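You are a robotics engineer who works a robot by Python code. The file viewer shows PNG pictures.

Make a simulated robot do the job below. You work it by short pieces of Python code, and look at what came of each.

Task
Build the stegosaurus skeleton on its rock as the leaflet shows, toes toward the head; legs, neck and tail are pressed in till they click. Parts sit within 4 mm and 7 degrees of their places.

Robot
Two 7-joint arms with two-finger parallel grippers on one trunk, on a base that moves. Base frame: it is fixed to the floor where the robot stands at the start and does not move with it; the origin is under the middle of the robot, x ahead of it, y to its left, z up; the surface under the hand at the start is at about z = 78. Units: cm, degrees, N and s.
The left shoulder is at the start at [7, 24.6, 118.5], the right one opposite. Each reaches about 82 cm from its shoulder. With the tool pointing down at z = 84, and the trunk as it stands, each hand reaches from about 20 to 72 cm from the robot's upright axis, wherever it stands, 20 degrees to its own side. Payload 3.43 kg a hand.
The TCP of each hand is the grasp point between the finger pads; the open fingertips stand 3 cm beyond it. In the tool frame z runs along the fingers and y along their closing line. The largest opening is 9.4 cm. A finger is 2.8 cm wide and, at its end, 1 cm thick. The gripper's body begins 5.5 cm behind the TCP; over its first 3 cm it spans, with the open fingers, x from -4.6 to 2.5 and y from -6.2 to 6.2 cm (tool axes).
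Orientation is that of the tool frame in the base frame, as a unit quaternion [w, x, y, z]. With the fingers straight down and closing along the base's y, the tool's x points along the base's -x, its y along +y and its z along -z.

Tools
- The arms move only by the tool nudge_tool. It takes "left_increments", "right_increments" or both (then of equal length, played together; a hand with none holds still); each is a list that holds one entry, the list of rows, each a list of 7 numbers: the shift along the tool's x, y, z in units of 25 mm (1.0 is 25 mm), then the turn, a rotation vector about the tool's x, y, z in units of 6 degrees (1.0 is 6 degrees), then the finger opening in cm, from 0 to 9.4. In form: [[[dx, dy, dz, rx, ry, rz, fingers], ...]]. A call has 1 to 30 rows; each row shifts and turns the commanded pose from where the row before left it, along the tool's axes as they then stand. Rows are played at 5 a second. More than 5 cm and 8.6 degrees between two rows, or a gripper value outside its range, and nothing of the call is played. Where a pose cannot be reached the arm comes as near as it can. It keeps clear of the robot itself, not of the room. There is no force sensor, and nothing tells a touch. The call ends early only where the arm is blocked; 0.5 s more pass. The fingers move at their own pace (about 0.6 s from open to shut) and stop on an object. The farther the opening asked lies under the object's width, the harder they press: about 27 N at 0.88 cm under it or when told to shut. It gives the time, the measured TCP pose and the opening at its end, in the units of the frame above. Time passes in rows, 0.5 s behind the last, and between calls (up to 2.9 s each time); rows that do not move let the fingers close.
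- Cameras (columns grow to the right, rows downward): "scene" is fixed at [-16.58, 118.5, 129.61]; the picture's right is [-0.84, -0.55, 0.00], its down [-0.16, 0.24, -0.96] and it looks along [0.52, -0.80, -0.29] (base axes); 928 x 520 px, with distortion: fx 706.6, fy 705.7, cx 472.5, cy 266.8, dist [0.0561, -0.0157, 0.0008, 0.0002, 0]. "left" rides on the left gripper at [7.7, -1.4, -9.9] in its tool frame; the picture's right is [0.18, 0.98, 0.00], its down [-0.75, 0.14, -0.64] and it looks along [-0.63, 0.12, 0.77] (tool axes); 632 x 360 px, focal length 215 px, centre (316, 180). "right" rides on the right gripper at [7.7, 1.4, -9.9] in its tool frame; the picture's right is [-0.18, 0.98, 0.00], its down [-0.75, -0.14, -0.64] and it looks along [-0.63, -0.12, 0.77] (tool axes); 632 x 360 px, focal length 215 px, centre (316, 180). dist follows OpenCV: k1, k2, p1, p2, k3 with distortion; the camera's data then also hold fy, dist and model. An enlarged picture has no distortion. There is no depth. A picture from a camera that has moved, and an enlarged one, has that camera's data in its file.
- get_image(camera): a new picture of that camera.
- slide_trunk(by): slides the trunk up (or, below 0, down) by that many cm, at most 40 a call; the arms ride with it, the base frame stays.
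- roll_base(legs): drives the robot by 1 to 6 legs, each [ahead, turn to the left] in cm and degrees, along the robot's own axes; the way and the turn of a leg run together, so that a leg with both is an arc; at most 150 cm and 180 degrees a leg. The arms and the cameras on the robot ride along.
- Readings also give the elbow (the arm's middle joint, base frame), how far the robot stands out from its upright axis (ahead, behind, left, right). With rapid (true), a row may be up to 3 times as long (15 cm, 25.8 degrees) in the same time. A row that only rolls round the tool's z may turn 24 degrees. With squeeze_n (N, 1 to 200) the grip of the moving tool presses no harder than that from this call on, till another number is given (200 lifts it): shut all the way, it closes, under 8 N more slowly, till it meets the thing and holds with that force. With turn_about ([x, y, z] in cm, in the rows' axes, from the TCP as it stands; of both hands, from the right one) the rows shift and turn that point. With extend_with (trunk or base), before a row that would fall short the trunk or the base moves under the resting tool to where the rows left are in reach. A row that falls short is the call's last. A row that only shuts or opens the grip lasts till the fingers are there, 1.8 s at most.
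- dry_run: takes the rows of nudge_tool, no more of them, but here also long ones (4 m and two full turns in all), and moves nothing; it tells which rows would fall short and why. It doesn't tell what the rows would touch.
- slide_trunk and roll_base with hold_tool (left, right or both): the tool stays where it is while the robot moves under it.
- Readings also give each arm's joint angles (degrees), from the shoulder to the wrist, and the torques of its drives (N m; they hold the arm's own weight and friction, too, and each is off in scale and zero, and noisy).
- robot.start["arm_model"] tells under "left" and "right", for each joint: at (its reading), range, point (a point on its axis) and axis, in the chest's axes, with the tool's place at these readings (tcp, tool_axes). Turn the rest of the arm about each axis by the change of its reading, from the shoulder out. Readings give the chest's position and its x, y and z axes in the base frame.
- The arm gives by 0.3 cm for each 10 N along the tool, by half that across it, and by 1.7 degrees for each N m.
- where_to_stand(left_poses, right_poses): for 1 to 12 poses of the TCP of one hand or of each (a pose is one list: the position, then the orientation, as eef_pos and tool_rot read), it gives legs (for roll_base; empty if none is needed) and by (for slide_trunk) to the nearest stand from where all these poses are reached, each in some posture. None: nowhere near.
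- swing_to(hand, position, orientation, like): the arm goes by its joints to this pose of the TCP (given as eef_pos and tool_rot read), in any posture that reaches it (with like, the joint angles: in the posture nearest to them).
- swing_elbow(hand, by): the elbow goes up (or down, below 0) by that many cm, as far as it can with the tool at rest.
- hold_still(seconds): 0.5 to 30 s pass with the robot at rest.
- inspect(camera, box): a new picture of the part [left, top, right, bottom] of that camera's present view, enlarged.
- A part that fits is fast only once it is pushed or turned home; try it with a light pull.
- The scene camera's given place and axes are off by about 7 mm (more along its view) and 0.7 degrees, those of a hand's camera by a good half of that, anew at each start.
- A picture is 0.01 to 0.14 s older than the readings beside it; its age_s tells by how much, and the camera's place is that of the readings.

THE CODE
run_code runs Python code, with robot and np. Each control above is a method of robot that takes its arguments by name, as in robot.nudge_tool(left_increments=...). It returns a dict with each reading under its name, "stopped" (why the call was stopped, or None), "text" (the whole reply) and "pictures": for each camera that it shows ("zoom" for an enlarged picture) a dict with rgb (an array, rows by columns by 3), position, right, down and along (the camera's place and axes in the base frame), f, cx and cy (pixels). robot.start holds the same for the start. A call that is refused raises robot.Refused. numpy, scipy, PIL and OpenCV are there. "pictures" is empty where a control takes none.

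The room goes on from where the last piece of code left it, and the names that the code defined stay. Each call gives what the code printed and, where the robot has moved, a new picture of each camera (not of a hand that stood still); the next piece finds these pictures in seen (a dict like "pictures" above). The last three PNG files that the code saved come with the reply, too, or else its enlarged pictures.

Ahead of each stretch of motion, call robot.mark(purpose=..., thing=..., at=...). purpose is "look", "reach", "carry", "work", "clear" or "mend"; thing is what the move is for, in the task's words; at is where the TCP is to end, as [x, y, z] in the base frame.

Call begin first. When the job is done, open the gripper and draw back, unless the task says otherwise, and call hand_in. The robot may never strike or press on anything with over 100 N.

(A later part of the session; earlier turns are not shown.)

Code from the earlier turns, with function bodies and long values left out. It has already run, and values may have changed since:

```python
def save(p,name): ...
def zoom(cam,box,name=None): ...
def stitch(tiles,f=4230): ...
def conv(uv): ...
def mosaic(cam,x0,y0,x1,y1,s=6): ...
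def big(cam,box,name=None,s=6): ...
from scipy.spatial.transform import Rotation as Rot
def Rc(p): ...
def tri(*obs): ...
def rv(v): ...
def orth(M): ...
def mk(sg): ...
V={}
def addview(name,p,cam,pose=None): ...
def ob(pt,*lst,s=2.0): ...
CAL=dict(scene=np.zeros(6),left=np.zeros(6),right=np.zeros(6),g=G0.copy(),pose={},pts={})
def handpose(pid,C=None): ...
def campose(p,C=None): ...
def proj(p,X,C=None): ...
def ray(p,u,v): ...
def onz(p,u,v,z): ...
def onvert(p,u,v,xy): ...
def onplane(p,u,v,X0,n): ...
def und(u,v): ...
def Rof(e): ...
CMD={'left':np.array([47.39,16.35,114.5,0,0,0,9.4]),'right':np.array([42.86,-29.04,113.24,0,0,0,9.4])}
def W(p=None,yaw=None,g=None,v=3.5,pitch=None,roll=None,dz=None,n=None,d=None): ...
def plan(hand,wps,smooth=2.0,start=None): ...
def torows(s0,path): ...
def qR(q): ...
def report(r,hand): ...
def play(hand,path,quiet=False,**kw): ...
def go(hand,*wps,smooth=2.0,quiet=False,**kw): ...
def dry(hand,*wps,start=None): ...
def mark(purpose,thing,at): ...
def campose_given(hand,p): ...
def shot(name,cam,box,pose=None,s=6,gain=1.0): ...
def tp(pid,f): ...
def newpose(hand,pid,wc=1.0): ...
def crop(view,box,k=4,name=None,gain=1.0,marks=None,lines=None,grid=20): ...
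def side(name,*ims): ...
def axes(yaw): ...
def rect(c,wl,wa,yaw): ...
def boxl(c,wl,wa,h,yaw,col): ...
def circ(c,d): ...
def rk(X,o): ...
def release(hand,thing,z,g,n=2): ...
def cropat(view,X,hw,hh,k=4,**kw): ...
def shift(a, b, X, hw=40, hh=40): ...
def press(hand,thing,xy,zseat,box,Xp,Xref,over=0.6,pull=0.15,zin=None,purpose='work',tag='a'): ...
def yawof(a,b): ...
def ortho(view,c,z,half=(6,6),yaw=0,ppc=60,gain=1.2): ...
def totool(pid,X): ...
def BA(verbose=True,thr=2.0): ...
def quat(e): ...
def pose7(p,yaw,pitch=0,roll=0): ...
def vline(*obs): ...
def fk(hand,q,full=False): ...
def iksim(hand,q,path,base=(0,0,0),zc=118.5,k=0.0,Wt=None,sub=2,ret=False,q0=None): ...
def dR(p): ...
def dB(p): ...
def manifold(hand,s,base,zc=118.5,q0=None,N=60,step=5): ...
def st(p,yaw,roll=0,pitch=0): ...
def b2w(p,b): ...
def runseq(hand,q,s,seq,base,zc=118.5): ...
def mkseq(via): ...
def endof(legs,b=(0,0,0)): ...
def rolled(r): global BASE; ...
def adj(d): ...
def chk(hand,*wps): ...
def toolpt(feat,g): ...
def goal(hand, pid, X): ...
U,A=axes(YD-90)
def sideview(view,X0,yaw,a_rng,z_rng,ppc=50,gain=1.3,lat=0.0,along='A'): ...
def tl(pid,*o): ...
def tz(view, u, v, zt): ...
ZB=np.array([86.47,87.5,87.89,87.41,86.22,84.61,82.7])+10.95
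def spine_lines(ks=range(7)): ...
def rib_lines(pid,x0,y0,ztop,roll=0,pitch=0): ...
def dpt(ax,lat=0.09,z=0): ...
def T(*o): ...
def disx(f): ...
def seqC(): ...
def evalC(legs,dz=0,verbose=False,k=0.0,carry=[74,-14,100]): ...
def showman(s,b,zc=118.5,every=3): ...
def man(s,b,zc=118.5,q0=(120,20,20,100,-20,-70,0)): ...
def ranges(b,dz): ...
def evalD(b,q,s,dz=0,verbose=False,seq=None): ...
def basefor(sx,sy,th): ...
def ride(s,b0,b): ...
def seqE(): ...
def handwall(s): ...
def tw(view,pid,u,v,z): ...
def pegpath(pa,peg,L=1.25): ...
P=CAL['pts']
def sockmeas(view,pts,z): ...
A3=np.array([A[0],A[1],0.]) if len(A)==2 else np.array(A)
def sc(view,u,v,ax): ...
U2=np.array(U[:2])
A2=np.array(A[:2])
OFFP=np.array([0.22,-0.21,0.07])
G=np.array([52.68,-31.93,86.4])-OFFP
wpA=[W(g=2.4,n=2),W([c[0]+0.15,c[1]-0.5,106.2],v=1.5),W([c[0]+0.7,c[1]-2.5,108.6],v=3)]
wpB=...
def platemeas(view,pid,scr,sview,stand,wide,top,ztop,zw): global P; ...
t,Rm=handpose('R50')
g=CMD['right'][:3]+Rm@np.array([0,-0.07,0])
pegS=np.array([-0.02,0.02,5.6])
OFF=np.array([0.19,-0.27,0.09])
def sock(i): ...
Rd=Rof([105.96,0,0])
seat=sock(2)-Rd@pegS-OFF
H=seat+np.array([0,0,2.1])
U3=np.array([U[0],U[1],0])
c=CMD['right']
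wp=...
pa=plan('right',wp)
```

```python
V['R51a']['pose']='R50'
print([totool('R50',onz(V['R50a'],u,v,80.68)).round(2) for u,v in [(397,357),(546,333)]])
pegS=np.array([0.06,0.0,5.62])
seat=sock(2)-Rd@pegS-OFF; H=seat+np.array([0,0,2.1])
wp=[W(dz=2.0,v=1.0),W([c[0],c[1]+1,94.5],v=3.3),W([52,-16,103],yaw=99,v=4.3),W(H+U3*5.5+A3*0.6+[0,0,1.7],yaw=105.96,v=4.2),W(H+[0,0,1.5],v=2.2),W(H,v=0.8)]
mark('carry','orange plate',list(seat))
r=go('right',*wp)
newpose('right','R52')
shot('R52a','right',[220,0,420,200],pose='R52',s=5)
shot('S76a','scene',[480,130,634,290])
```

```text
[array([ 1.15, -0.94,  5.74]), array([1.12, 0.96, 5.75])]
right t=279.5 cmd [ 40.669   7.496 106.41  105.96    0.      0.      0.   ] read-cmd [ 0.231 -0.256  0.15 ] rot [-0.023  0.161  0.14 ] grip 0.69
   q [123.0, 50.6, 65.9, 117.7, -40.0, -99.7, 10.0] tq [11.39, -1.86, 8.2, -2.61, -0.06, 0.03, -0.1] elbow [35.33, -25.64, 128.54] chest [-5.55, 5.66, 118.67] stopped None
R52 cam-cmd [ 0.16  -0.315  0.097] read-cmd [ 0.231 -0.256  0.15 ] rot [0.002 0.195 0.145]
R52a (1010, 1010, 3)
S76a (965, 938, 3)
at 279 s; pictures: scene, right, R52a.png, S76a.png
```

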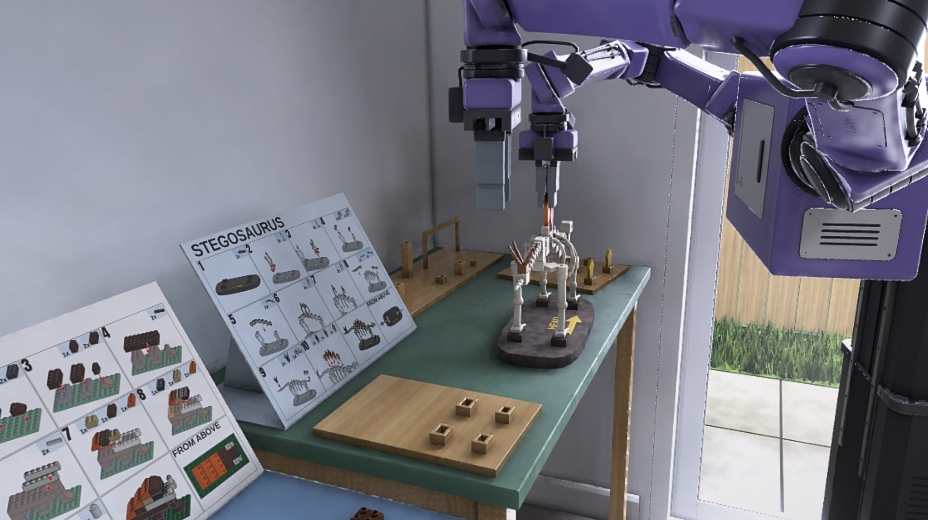

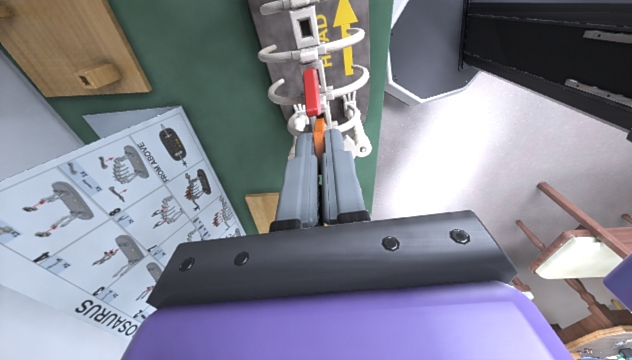

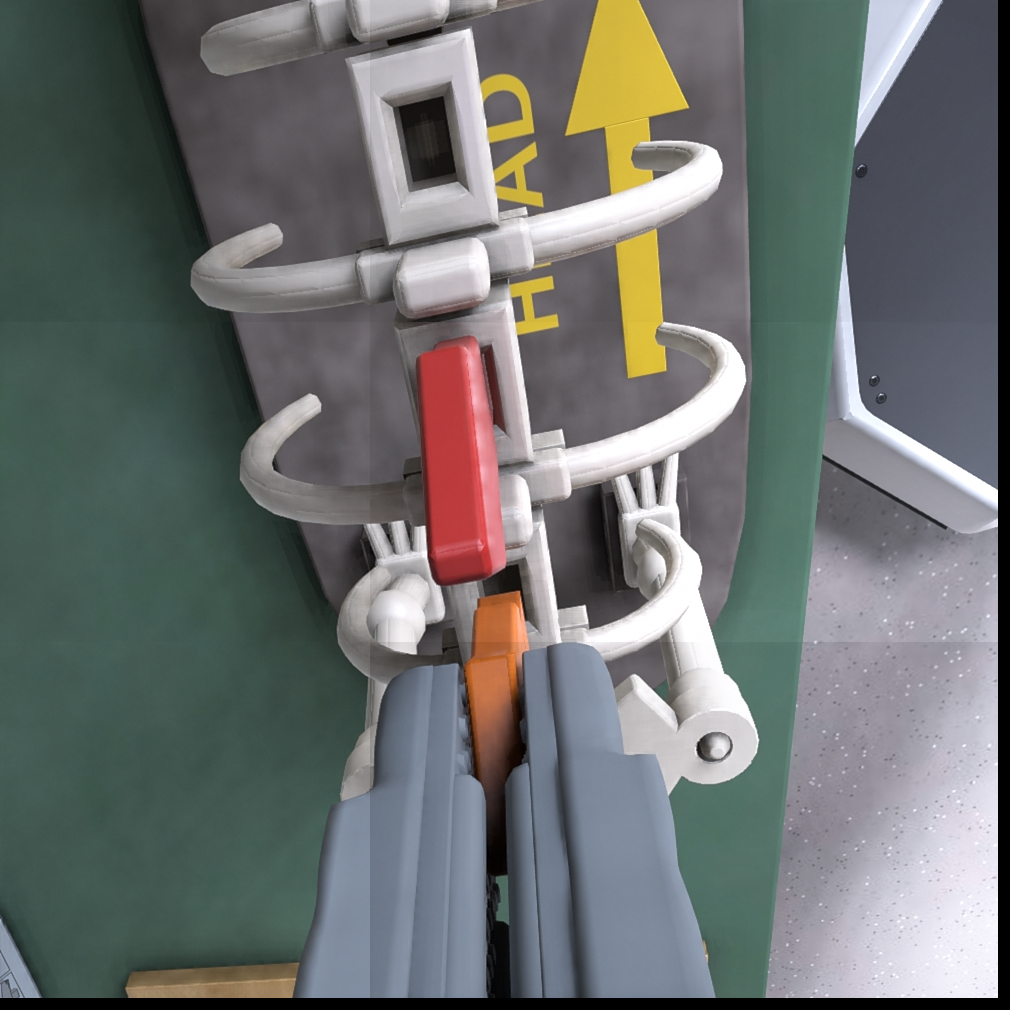

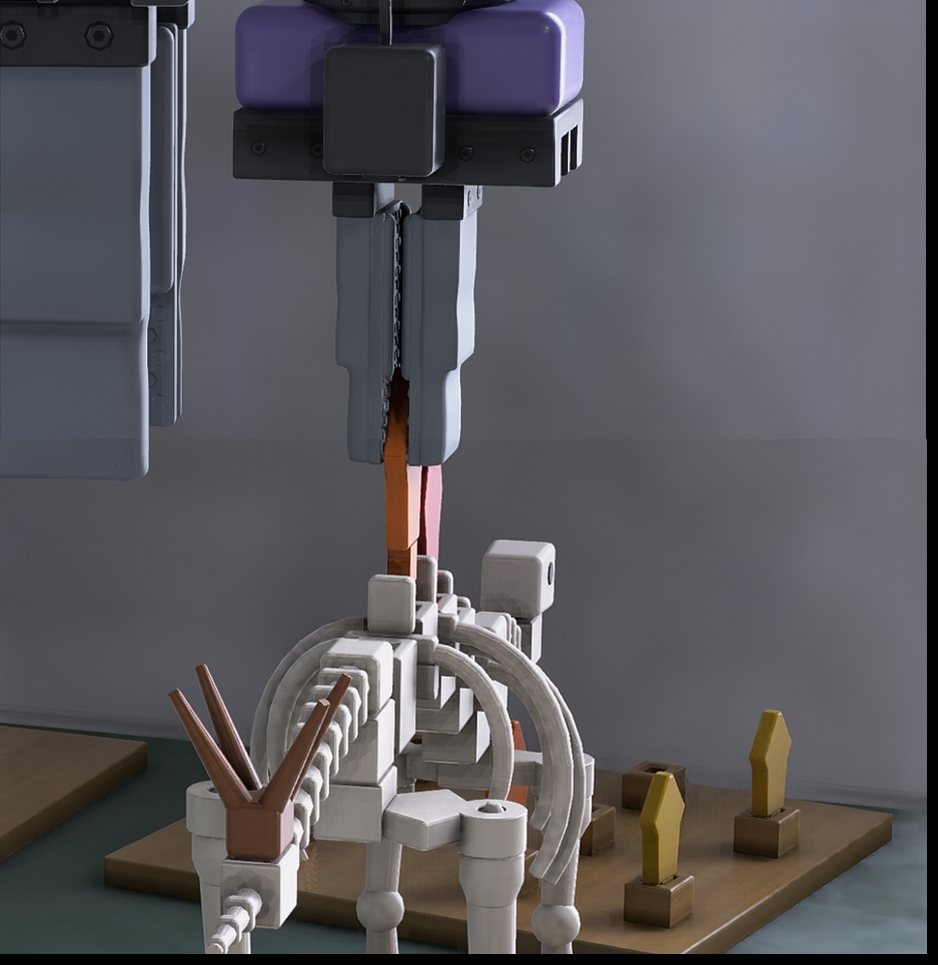

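```python
ob('pHN',('R52a',716,747))
ob('aL',('R52a',566,135)); ob('aR',('R52a',689,108)); ob('aB1',('R52a',628,377)); ob('aB2',('R52a',667,371))
for k,uv in zip(['b1','b2','b3','b4'],[(258,147),(318,149),(465,152),(528,154)]): ob('T:R52:'+k,('S76a',)+uv)
BA(verbose=False);P=CAL['pts']; t,Rm=handpose('R52'); print(t,t-CMD['right'][:3],np.degrees(Rot.from_matrix(Rof(CMD['right'][3:6]).T@Rm).as_rotvec()))
print('peg',rk(t+Rm@pegS,dpt(0)))
sockmeas('R52a',[(346,60),(472,28),(499,224),(387,247)],ZB[4]-0.15)
print('peg front-bottom',[rk(t+Rm@tz('R52a',u,v,6.85),dpt(0)).round(2) for u,v in [(479,599),(520,591)]])
print('scene peg',sc('S76a',402.5,560,6.46),'shoulder',sc('S76a',397,549,6.46-0.8))
crop('S76a',[360,500,470,640],k=6,name='c2',grid=10)
crop('R52a',[440,540,580,680],k=6,name='c1',grid=10)
```

```text
out ('L1a', 'hipc', 745, 483, 2.0) [3.769 1.426]
  out ('L11b', 'pFN', 208, 94, 2.0) [0.927 4.145]
  out ('R2b', 'pHN', 608, 290, 2.0) [-0.313 -4.633]
  out ('R9a', 'd3', 406, 524, 2.0) [ 1.63  -4.019]
  out ('R13a', 'pFF', 123, 35, 2.0) [ 1.496 -4.762]
  out ('S60a', 'nS', 520, 613, 2.0) [-4.082 -0.201]
  out ('R40b', 'pHN', 683, 103, 2.0) [-0.194  7.098]
[ 40.874   7.228 106.597] [ 0.205 -0.268  0.187] [-0.181 -0.017 -0.149]
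peg [ -0.032   6.461 100.977]
[[0.89, 13.98], [-0.94, 14.0], [-0.91, 11.63], [0.86, 11.65]] [-0.03 12.81 97.02]
peg front-bottom [array([ 0.29,  6.91, 99.75]), array([-0.39,  6.92, 99.75])]
scene peg [ -0.03   6.46 100.31] shoulder [ -0.02   5.66 100.83]
at 279 s; pictures: c2.png, c1.png
```

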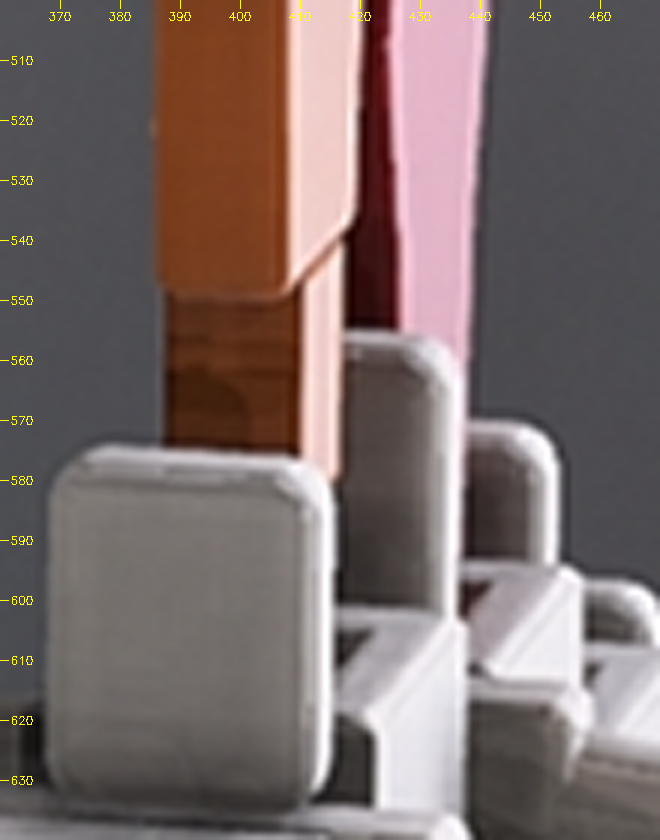

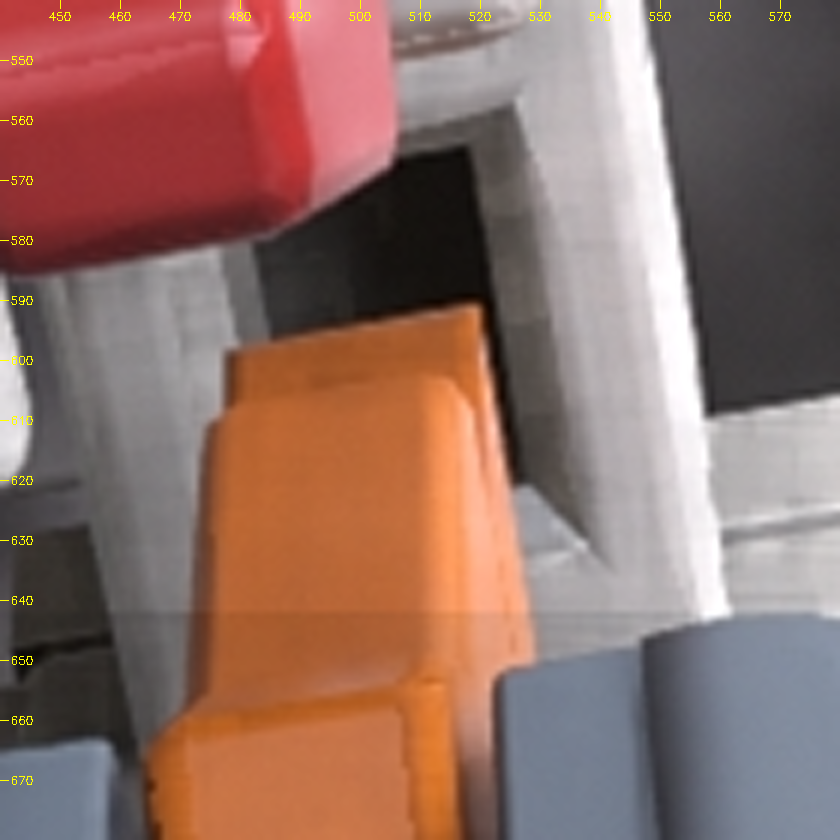

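```python
print([rk(onz(V['R52a'],u,v,98.78),dpt(0)).round(2) for u,v in [(526,557),(539,632)]])
xy=CMD['right'][:2].copy()
zs=CMD['right'][2]-2.1
mark('carry','orange plate',[xy[0],xy[1],zs])
r=go('right',W([xy[0],xy[1],zs+1.4],v=0.7),W([xy[0],xy[1],zs],v=0.5),smooth=1)
shot('R53a','right',[220,0,420,200],s=5)
shot('S77a','scene',[480,130,634,290])
print(shift('S76a','S77a',P['tc1']+np.array([0,0,-1]),20,20), shift('S76a','S77a',dpt(9.6,z=95),20,20))
crop('S77a',[360,480,480,660],k=5,name='c2',grid=10)
```

```text
[array([-0.55,  7.07, 98.78]), array([-0.56,  5.69, 98.78])]
right t=280.7 cmd [ 40.669   7.496 104.31  105.96    0.      0.      0.   ] read-cmd [ 0.231 -0.266  0.17 ] rot [-0.091  0.069  0.209] grip 0.7
   q [120.0, 50.9, 65.8, 118.5, -43.8, -97.6, 9.9] tq [10.22, -1.52, 6.45, -1.4, 0.26, 0.02, -0.04] elbow [35.84, -25.85, 127.85] chest [-5.57, 5.67, 118.65] stopped None
R53a (1010, 1010, 3)
S77a (965, 938, 3)
[0.261 0.432 0.994] [0.339 0.228 0.989]
at 281 s; pictures: scene, right, R53a.png, S77a.png, c2.png
```

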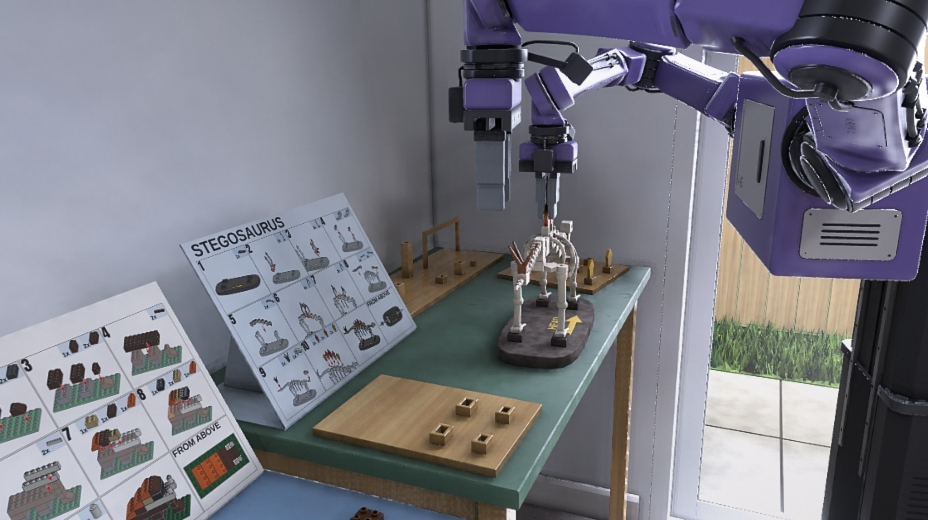

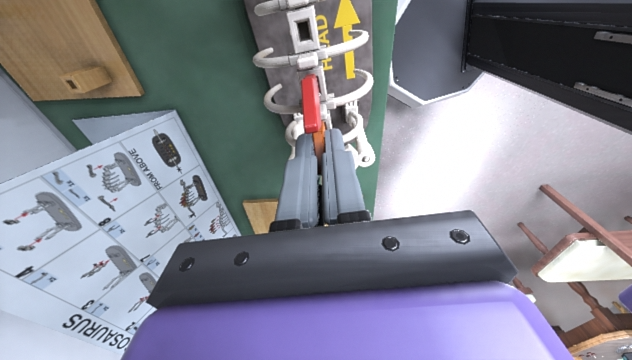

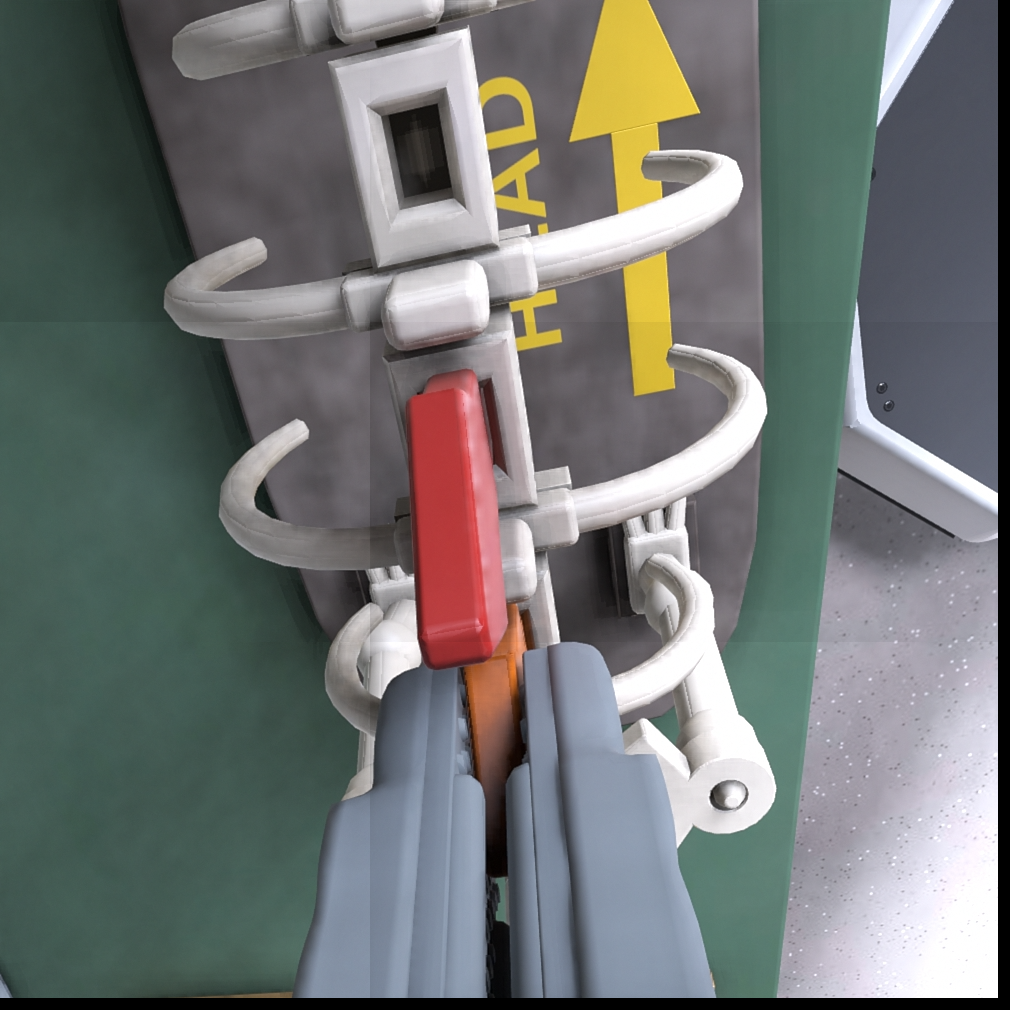

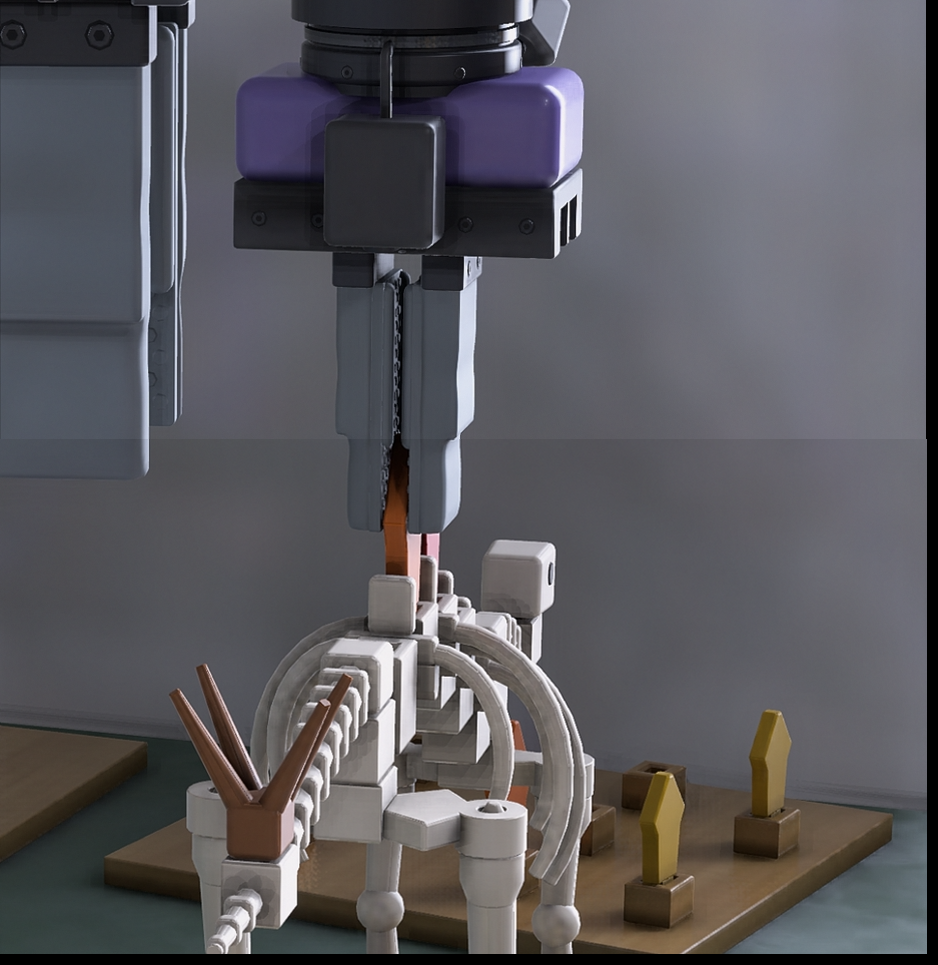

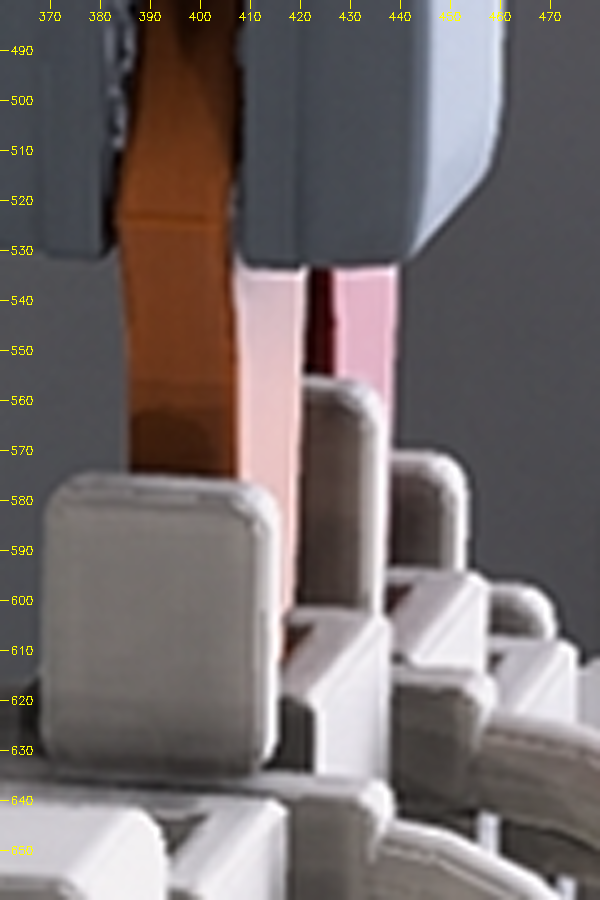

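```python
OFFP=np.array([0.17,-0.19,0.09])
G=np.array([52.68,-24.94,86.4])-OFFP
c=CMD['right'].copy()
wpA=[W(g=2.4,n=2),W([c[0],c[1],106.3],v=1.5),W([c[0]+0.2,c[1]-0.5,108.7],v=2.6)]
wpB=[W([45.5,-3,108.5],yaw=104,v=3.6),W([51,-17,101],yaw=95,v=4.3),W([G[0],G[1]+0.3,93],yaw=90.1,v=4),W([G[0],G[1],89.5],v=2.2),W(G,v=1.2)]
chk('right',*(wpA+wpB))
mark('clear','orange plate',[c[0]+0.2,c[1]-0.5,108.7])
r=go('right',*wpA,smooth=1)
mark('reach','orange plate',list(G))
r=go('right',*wpB)
newpose('right','R54')
shot('R54a','right',[240,60,400,220],pose='R54')
shot('S78a','scene',[500,160,654,290])
```

```text
path [113.  90.  46.  99. -70. -81. -34.] minmargin [ 43.  53.  80.  25.  94.  51. 138.] elbow [ 25. -39. 118.] wall 13.7 zmin 117.0 err 0.0
right t=282.8 cmd [ 40.869   6.996 108.7   105.96    0.      0.      2.4  ] read-cmd [ 0.271 -0.206  0.1  ] rot [-0.136  0.39  -0.112] grip 2.41
   q [124.3, 51.4, 67.8, 116.8, -36.0, -103.8, 10.8] tq [10.78, -1.79, 8.36, -2.83, 0.1, -0.11, -0.09] elbow [35.16, -26.07, 129.03] chest [-5.5, 5.6, 118.62] stopped None
right t=286.4 cmd [ 52.51 -24.75  86.31  90.1    0.     0.     2.4 ] read-cmd [ 0.29 -0.24  0.14] rot [-0.243  0.081  0.548] grip 2.41
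   q [114.0, 90.0, 44.8, 98.7, -70.0, -82.0, -33.9] tq [7.09, -4.83, 8.51, -0.12, -0.05, 0.04, -0.09] elbow [24.89, -39.43, 117.5] chest [-5.51, 5.59, 118.61] stopped None
R54 cam-cmd [ 0.238 -0.385  0.159] read-cmd [ 0.29 -0.24  0.14] rot [-0.267  0.088  0.544]
R54a (970, 970, 3)
S78a (786, 938, 3)
at 286 s; pictures: scene, right, R54a.png, S78a.png
```

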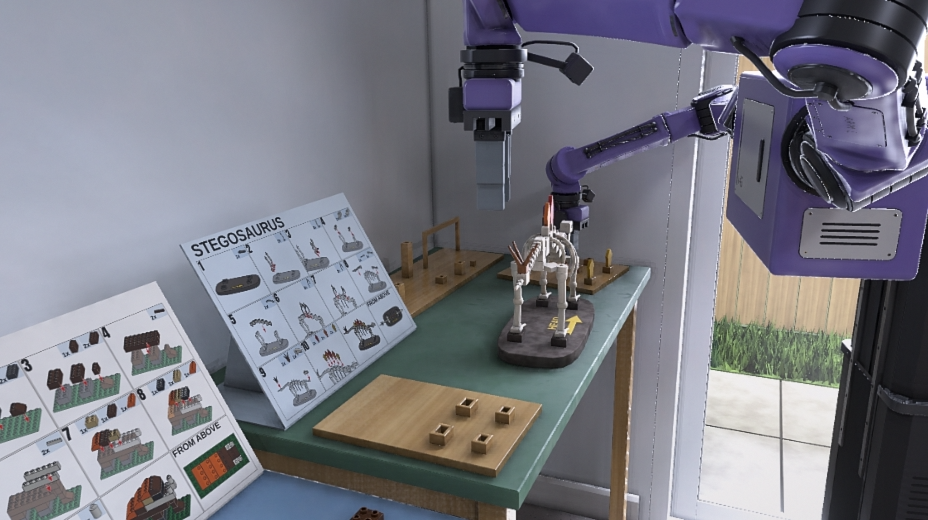

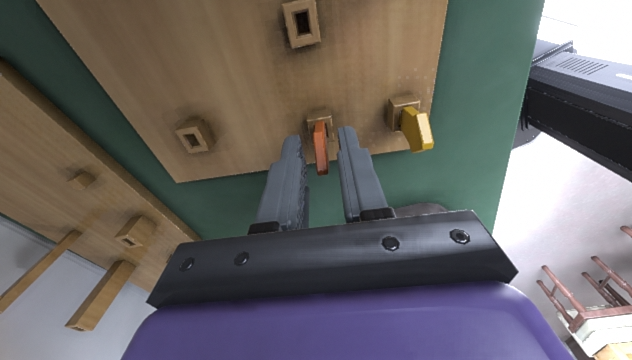

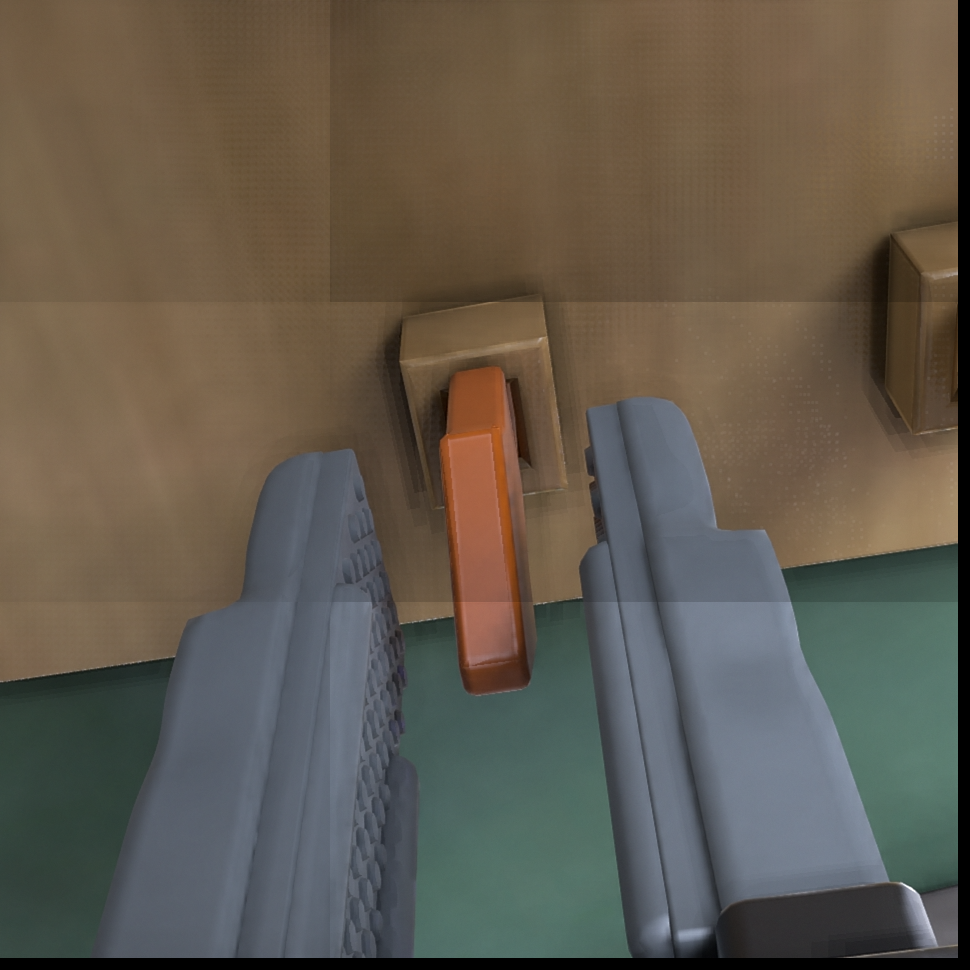

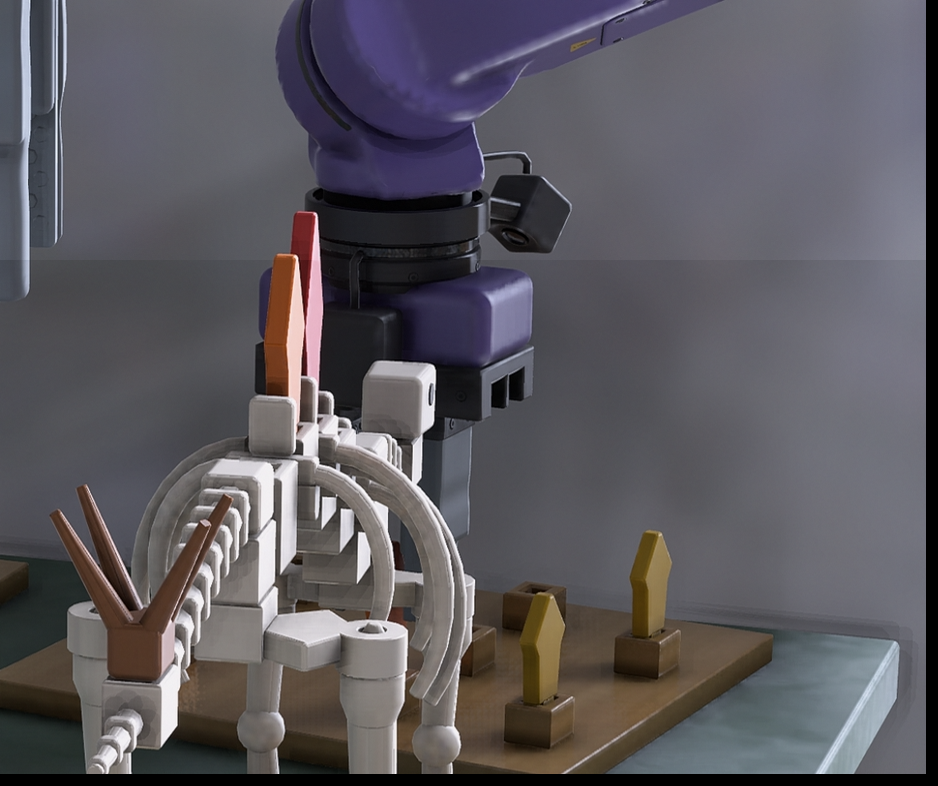

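```python
t,Rm=handpose('R50')
g=CMD['right'][:3]+Rof(CMD['right'][3:6])@np.array([0,0.03,0])
pegS=np.array([0.02,0.0,5.62])
OFF=np.array([0.2,-0.27,0.13])
def sock(i): return dpt(3.2*i+0.03,lat=0.06,z=ZB[i]-(0.06 if i<4 else 0.13))
seat=sock(4)-Rd@pegS-OFF; H=seat+np.array([0,0,2.1]); print(sock(4),seat)
r=go('right',W(g,g=1.3,n=2),W(g=0,n=1),W(n=2),smooth=1)
addview('R55a',robot.inspect(camera='right',box=[270,100,370,157])['pictures']['zoom'],'right')
if 0.45<r['right_grip_width']<0.9:
    c=CMD['right'].copy()
    wp=[W(dz=2.0,v=1.0),W([c[0],c[1]+1,94],v=3.3),W([51,-14,104],yaw=100,v=4.3),W(H+U3*0.8+A3*2.6+[0,0,1.6],yaw=105.96,v=4.0),W(H+[0,0,1.1],v=1.6),W(H,v=0.7)]
    pa=plan('right',wp); pp=np.array([rk(p,dpt(0)) for p in pegpath(pa,pegS)]); print(len(pa),pp.round(1).tolist())
    chk('right',*wp)
```

```text
[42.626  1.044 97.04 ] [ 42.42    1.333 102.53 ]
right t=287.8 cmd [ 52.48 -24.75  86.31  90.1    0.     0.     0.  ] read-cmd [ 0.33 -0.24  0.11] rot [-0.243  0.081  0.305] grip 0.62
   q [114.0, 89.9, 44.7, 98.6, -70.0, -81.9, -33.8] tq [7.77, -4.68, 8.54, 0.07, 0.05, -0.05, 0.0] elbow [25.47, -39.32, 117.74] chest [-5.52, 5.59, 118.61] stopped None
17 [[2.5, 40.7, 79.8], [2.5, 40.7, 80.5], [2.5, 40.6, 81.9], [2.6, 40.2, 84.2], [2.8, 39.1, 87.2], [3.1, 36.9, 90.1], [3.5, 34.1, 93.0], [3.7, 31.2, 95.7], [3.5, 28.0, 97.4], [2.8, 24.4, 98.1], [2.0, 20.8, 98.7], [1.2, 17.3, 99.2], [0.6, 14.8, 99.3], [0.2, 13.5, 99.0], [-0.0, 12.9, 98.5], [-0.0, 12.8, 98.1], [-0.0, 12.8, 97.9]]
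   path [ 124.   63.   62.  122.  -44. -102.    4.] minmargin [ 43.  53.  85.  22.  94.  51. 139.] elbow [ 33. -31. 126.] wall 13.8 zmin 117.0 err 0.0
at 288 s; pictures: scene, right, 1038_zoom.png
```

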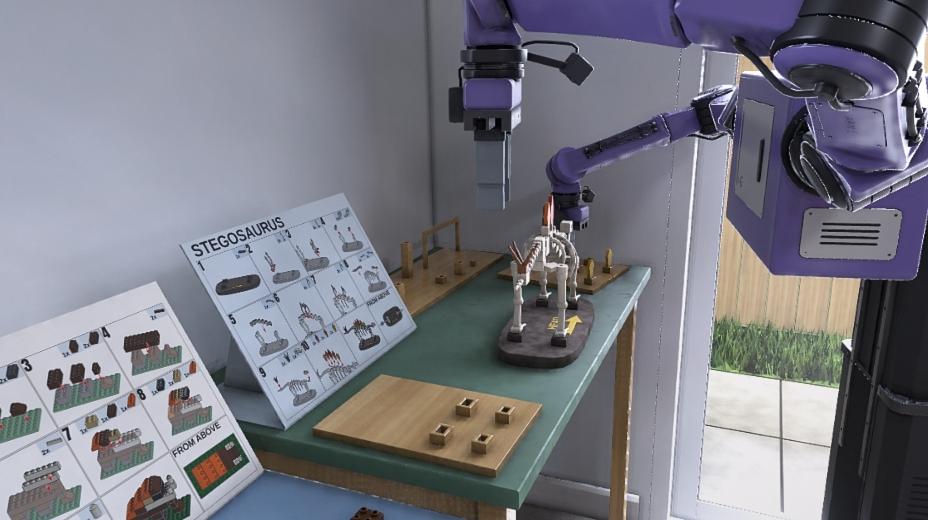

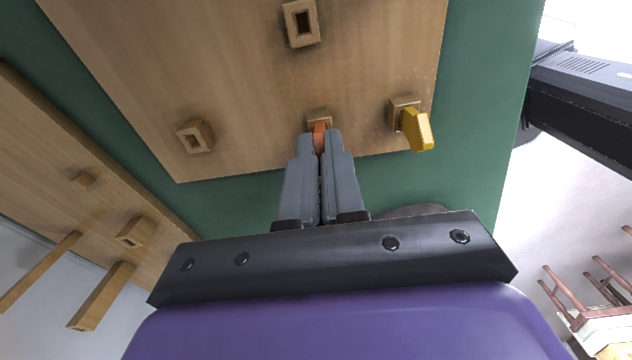

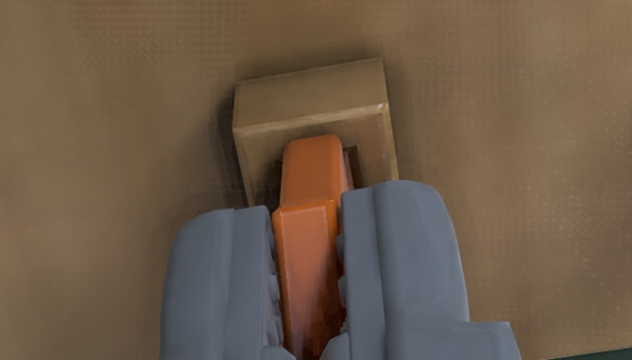

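```python
mark('carry','orange plate',list(seat))
r=go('right',*wp)
newpose('right','R56')
shot('R56a','right',[220,0,420,200],pose='R56',s=5)
shot('S79a','scene',[480,130,634,290])
```

```text
right t=291.7 cmd [ 42.42    1.333 104.63  105.96    0.      0.      0.   ] read-cmd [ 0.21  -0.213  0.09 ] rot [-0.252  0.047  0.14 ] grip 0.62
   q [124.0, 62.9, 62.2, 122.1, -43.7, -102.7, 4.5] tq [10.08, -2.89, 8.12, -2.28, -0.03, -0.02, -0.15] elbow [33.51, -30.82, 126.24] chest [-5.48, 5.63, 118.45] stopped None
R56 cam-cmd [ 0.262 -0.358  0.06 ] read-cmd [ 0.21  -0.213  0.09 ] rot [-0.274  0.015  0.144]
R56a (1010, 1010, 3)
S79a (965, 938, 3)
at 292 s; pictures: scene, right, R56a.png, S79a.png
```

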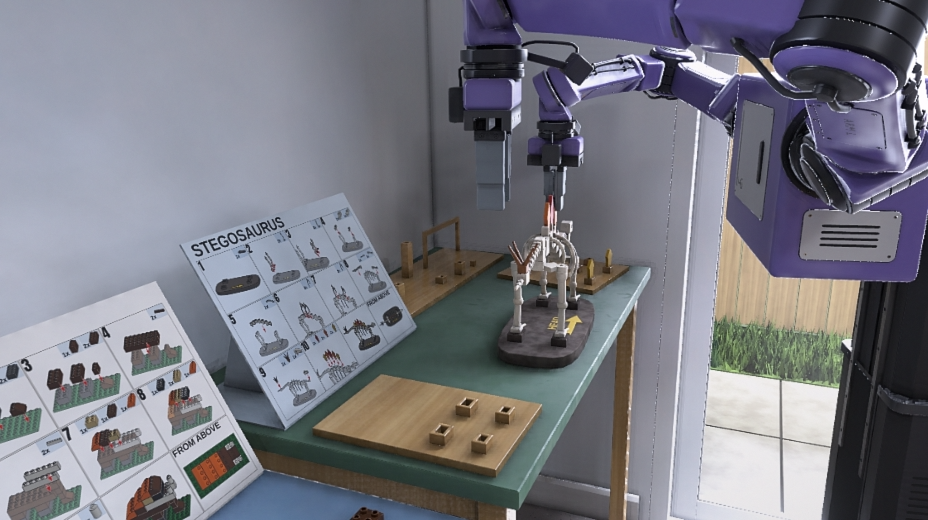

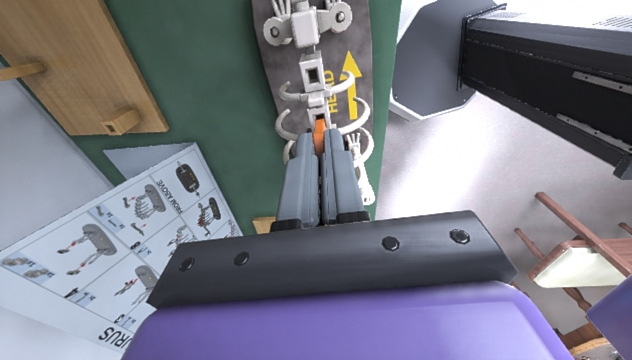

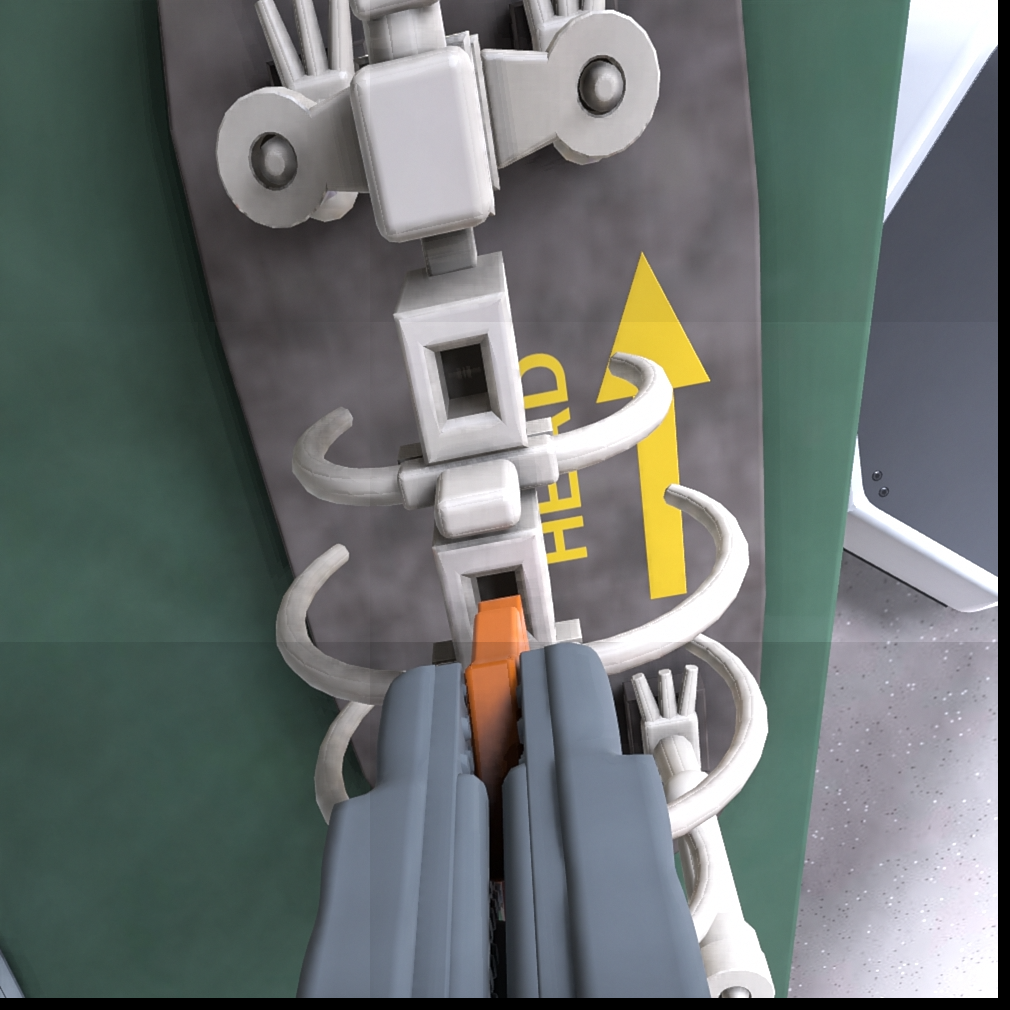

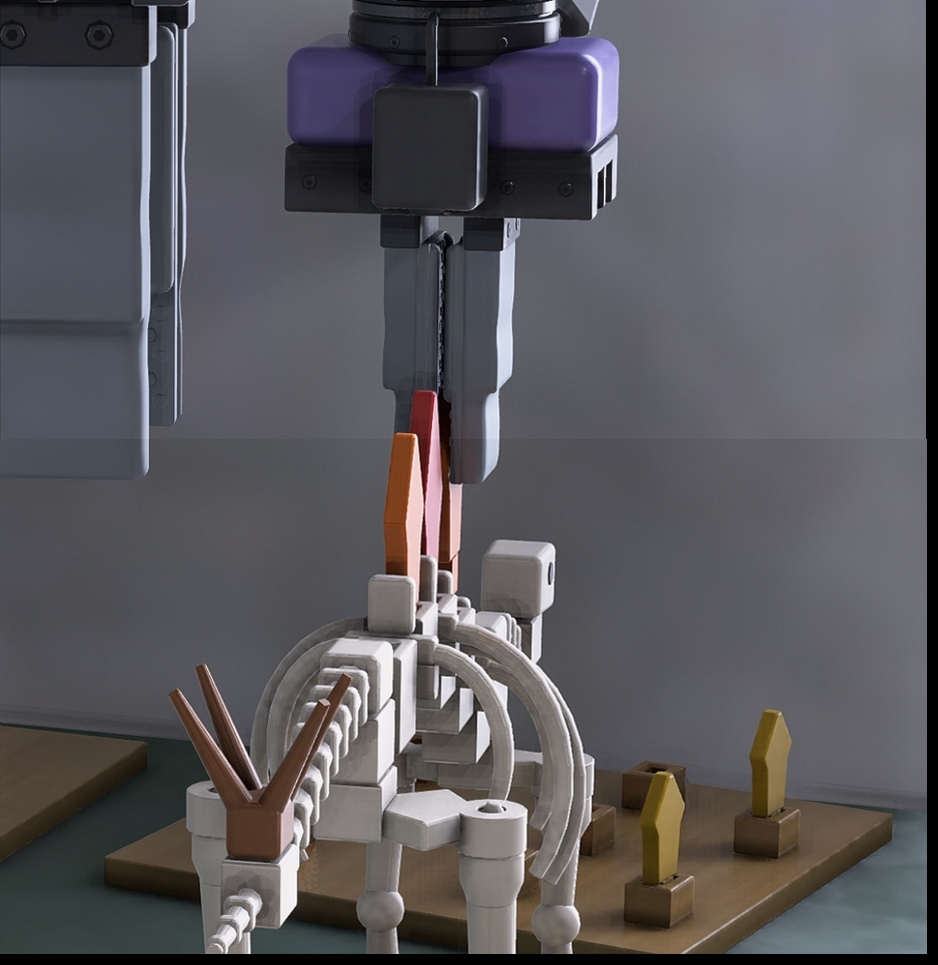

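```python
ob('pFN',('R56a',602,85)); ob('pFF',('R56a',273,160))
ob('aT',('R56a',642,252)); ob('aL',('R56a',597,402)); ob('aR',('R56a',710,381)); ob('aB1',('R56a',651,599)); ob('aB2',('R56a',686,594))
for k,uv in zip(['b1','b2','b3','b4'],[(309,182),(366,184),(507,187),(566,189)]): ob('T:R56:'+k,('S79a',)+uv)
BA(verbose=False);P=CAL['pts']; t,Rm=handpose('R56'); print(t,t-CMD['right'][:3])
print('peg',rk(t+Rm@pegS,dpt(0)))
sockmeas('R56a',[(394,315),(506,290),(527,444),(425,463)],95.35)
print('d4 front',[rk(onz(V['R56a'],u,v,96.97),dpt(0)).round(2) for u,v in [(433,546),(541,527)]],[rk(onz(V['R56a'],u,v,97.04),dpt(0)).round(2) for u,v in [(461,576),(521,565)]])
print('peg front-bottom',[rk(t+Rm@tz('R56a',u,v,6.85),dpt(0)).round(2) for u,v in [(479,603),(520,595)]])
print('scene: peg near-front edge',sc('S79a',458.5,575,13.35),'shoulder near-rear',sc('S79a',450,561,12.05))
crop('S79a',[410,520,500,650],k=6,name='c2',grid=10)
crop('R56a',[420,510,570,660],k=6,name='c1',grid=10)
```

```text
out ('L1a', 'hipc', 745, 483, 2.0) [3.766 1.434]
  out ('L11b', 'pFN', 208, 94, 2.0) [1.052 4.367]
  out ('R2b', 'pHN', 608, 290, 2.0) [-0.332 -4.628]
  out ('R9a', 'd3', 406, 524, 2.0) [ 1.63  -4.006]
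  out ('R13a', 'pFF', 123, 35, 2.0) [ 1.411 -5.063]
  out ('S60a', 'nS', 520, 613, 2.0) [-4.084 -0.201]
  out ('R40b', 'pHN', 683, 103, 2.0) [-0.179  7.081]
[ 42.549   1.058 104.717] [ 0.129 -0.275  0.087]
peg [-0.112 12.845 99.098]
[[0.88, 17.18], [-0.94, 17.2], [-0.9, 14.84], [0.88, 14.85]] [-0.02 16.02 95.35]
d4 front [array([ 0.86, 14.  , 96.97]), array([-0.95, 13.99, 96.97])] [array([ 0.5 , 13.43, 97.04]), array([-0.53, 13.44, 97.04])]
peg front-bottom [array([ 0.22, 13.27, 97.87]), array([-0.46, 13.28, 97.87])]
scene: peg near-front edge [-0.47 13.35 98.29] shoulder near-rear [-0.43 12.05 99.04]
at 292 s; pictures: c2.png, c1.png
```

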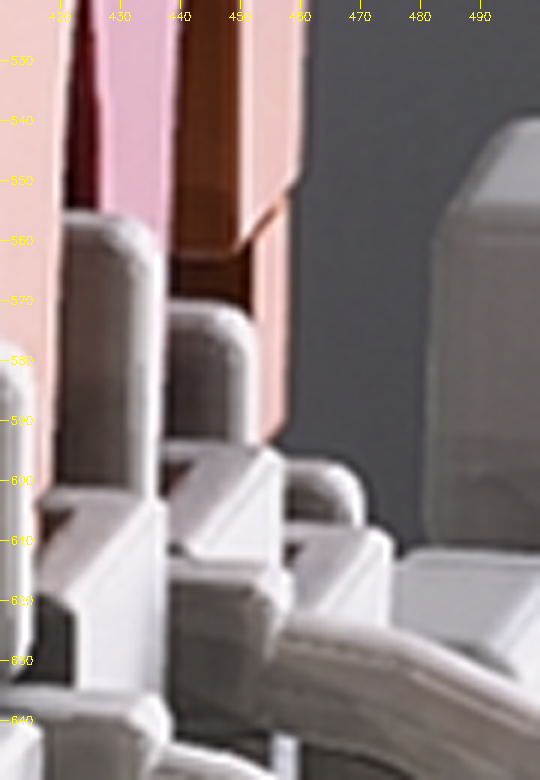

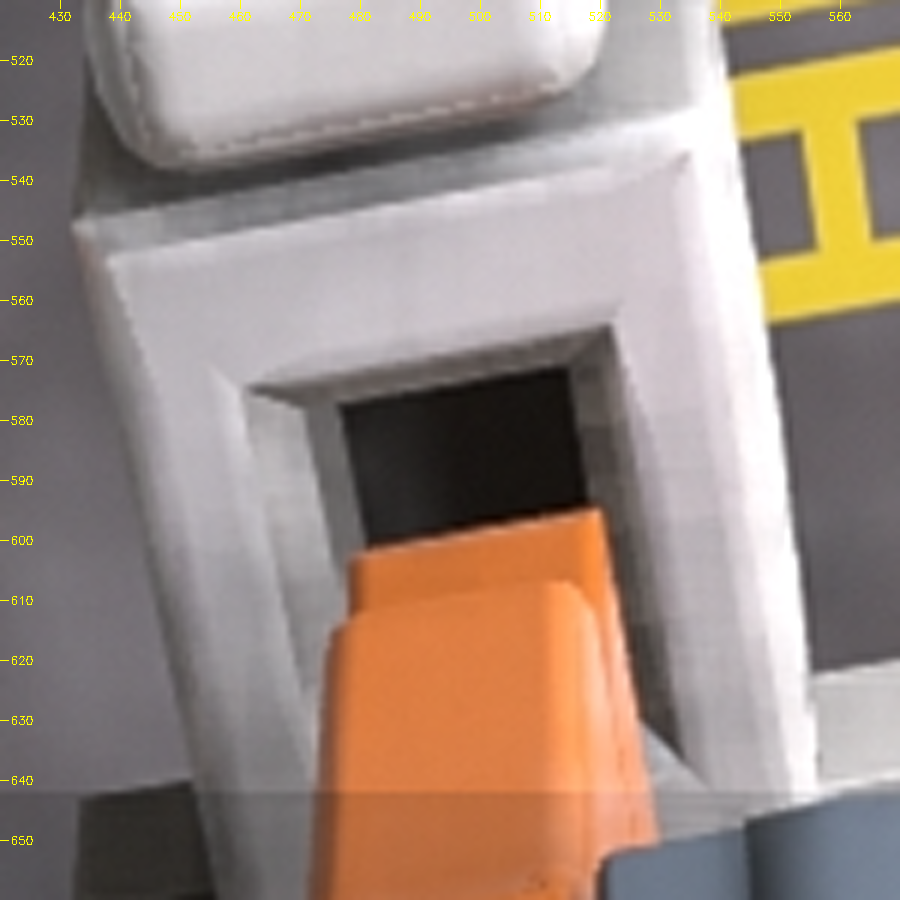

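```python
xy=CMD['right'][:2]+0.08*U2-0.01*A2
zs=CMD['right'][2]-2.03
mark('carry','orange plate',[xy[0],xy[1],zs])
r=go('right',W([xy[0],xy[1],zs+1.45],v=0.6),W([xy[0],xy[1],zs],v=0.5),smooth=1)
shot('R57a','right',[220,0,420,200],s=5)
shot('S80a','scene',[480,130,634,290])
print(shift('S79a','S80a',P['tc1']+np.array([0,0,-1]),20,20), shift('S79a','S80a',dpt(9.6,z=95),20,20))
crop('S80a',[410,520,500,650],k=6,name='c2',grid=10)
```

```text
right t=293.2 cmd [ 42.494   1.365 102.6   105.96    0.      0.      0.   ] read-cmd [ 0.176 -0.345  0.22 ] rot [-0.069 -0.091  0.048] grip 0.62
   q [121.9, 62.8, 61.2, 122.4, -47.6, -99.7, 3.6] tq [8.81, -2.64, 7.06, -0.74, 0.37, 0.1, -0.02] elbow [33.37, -30.96, 125.33] chest [-5.41, 5.7, 118.45] stopped None
R57a (1010, 1010, 3)
S80a (965, 938, 3)
[0.057 0.418 0.997] [-0.009  0.432  0.997]
at 293 s; pictures: scene, right, R57a.png, S80a.png, c2.png
```

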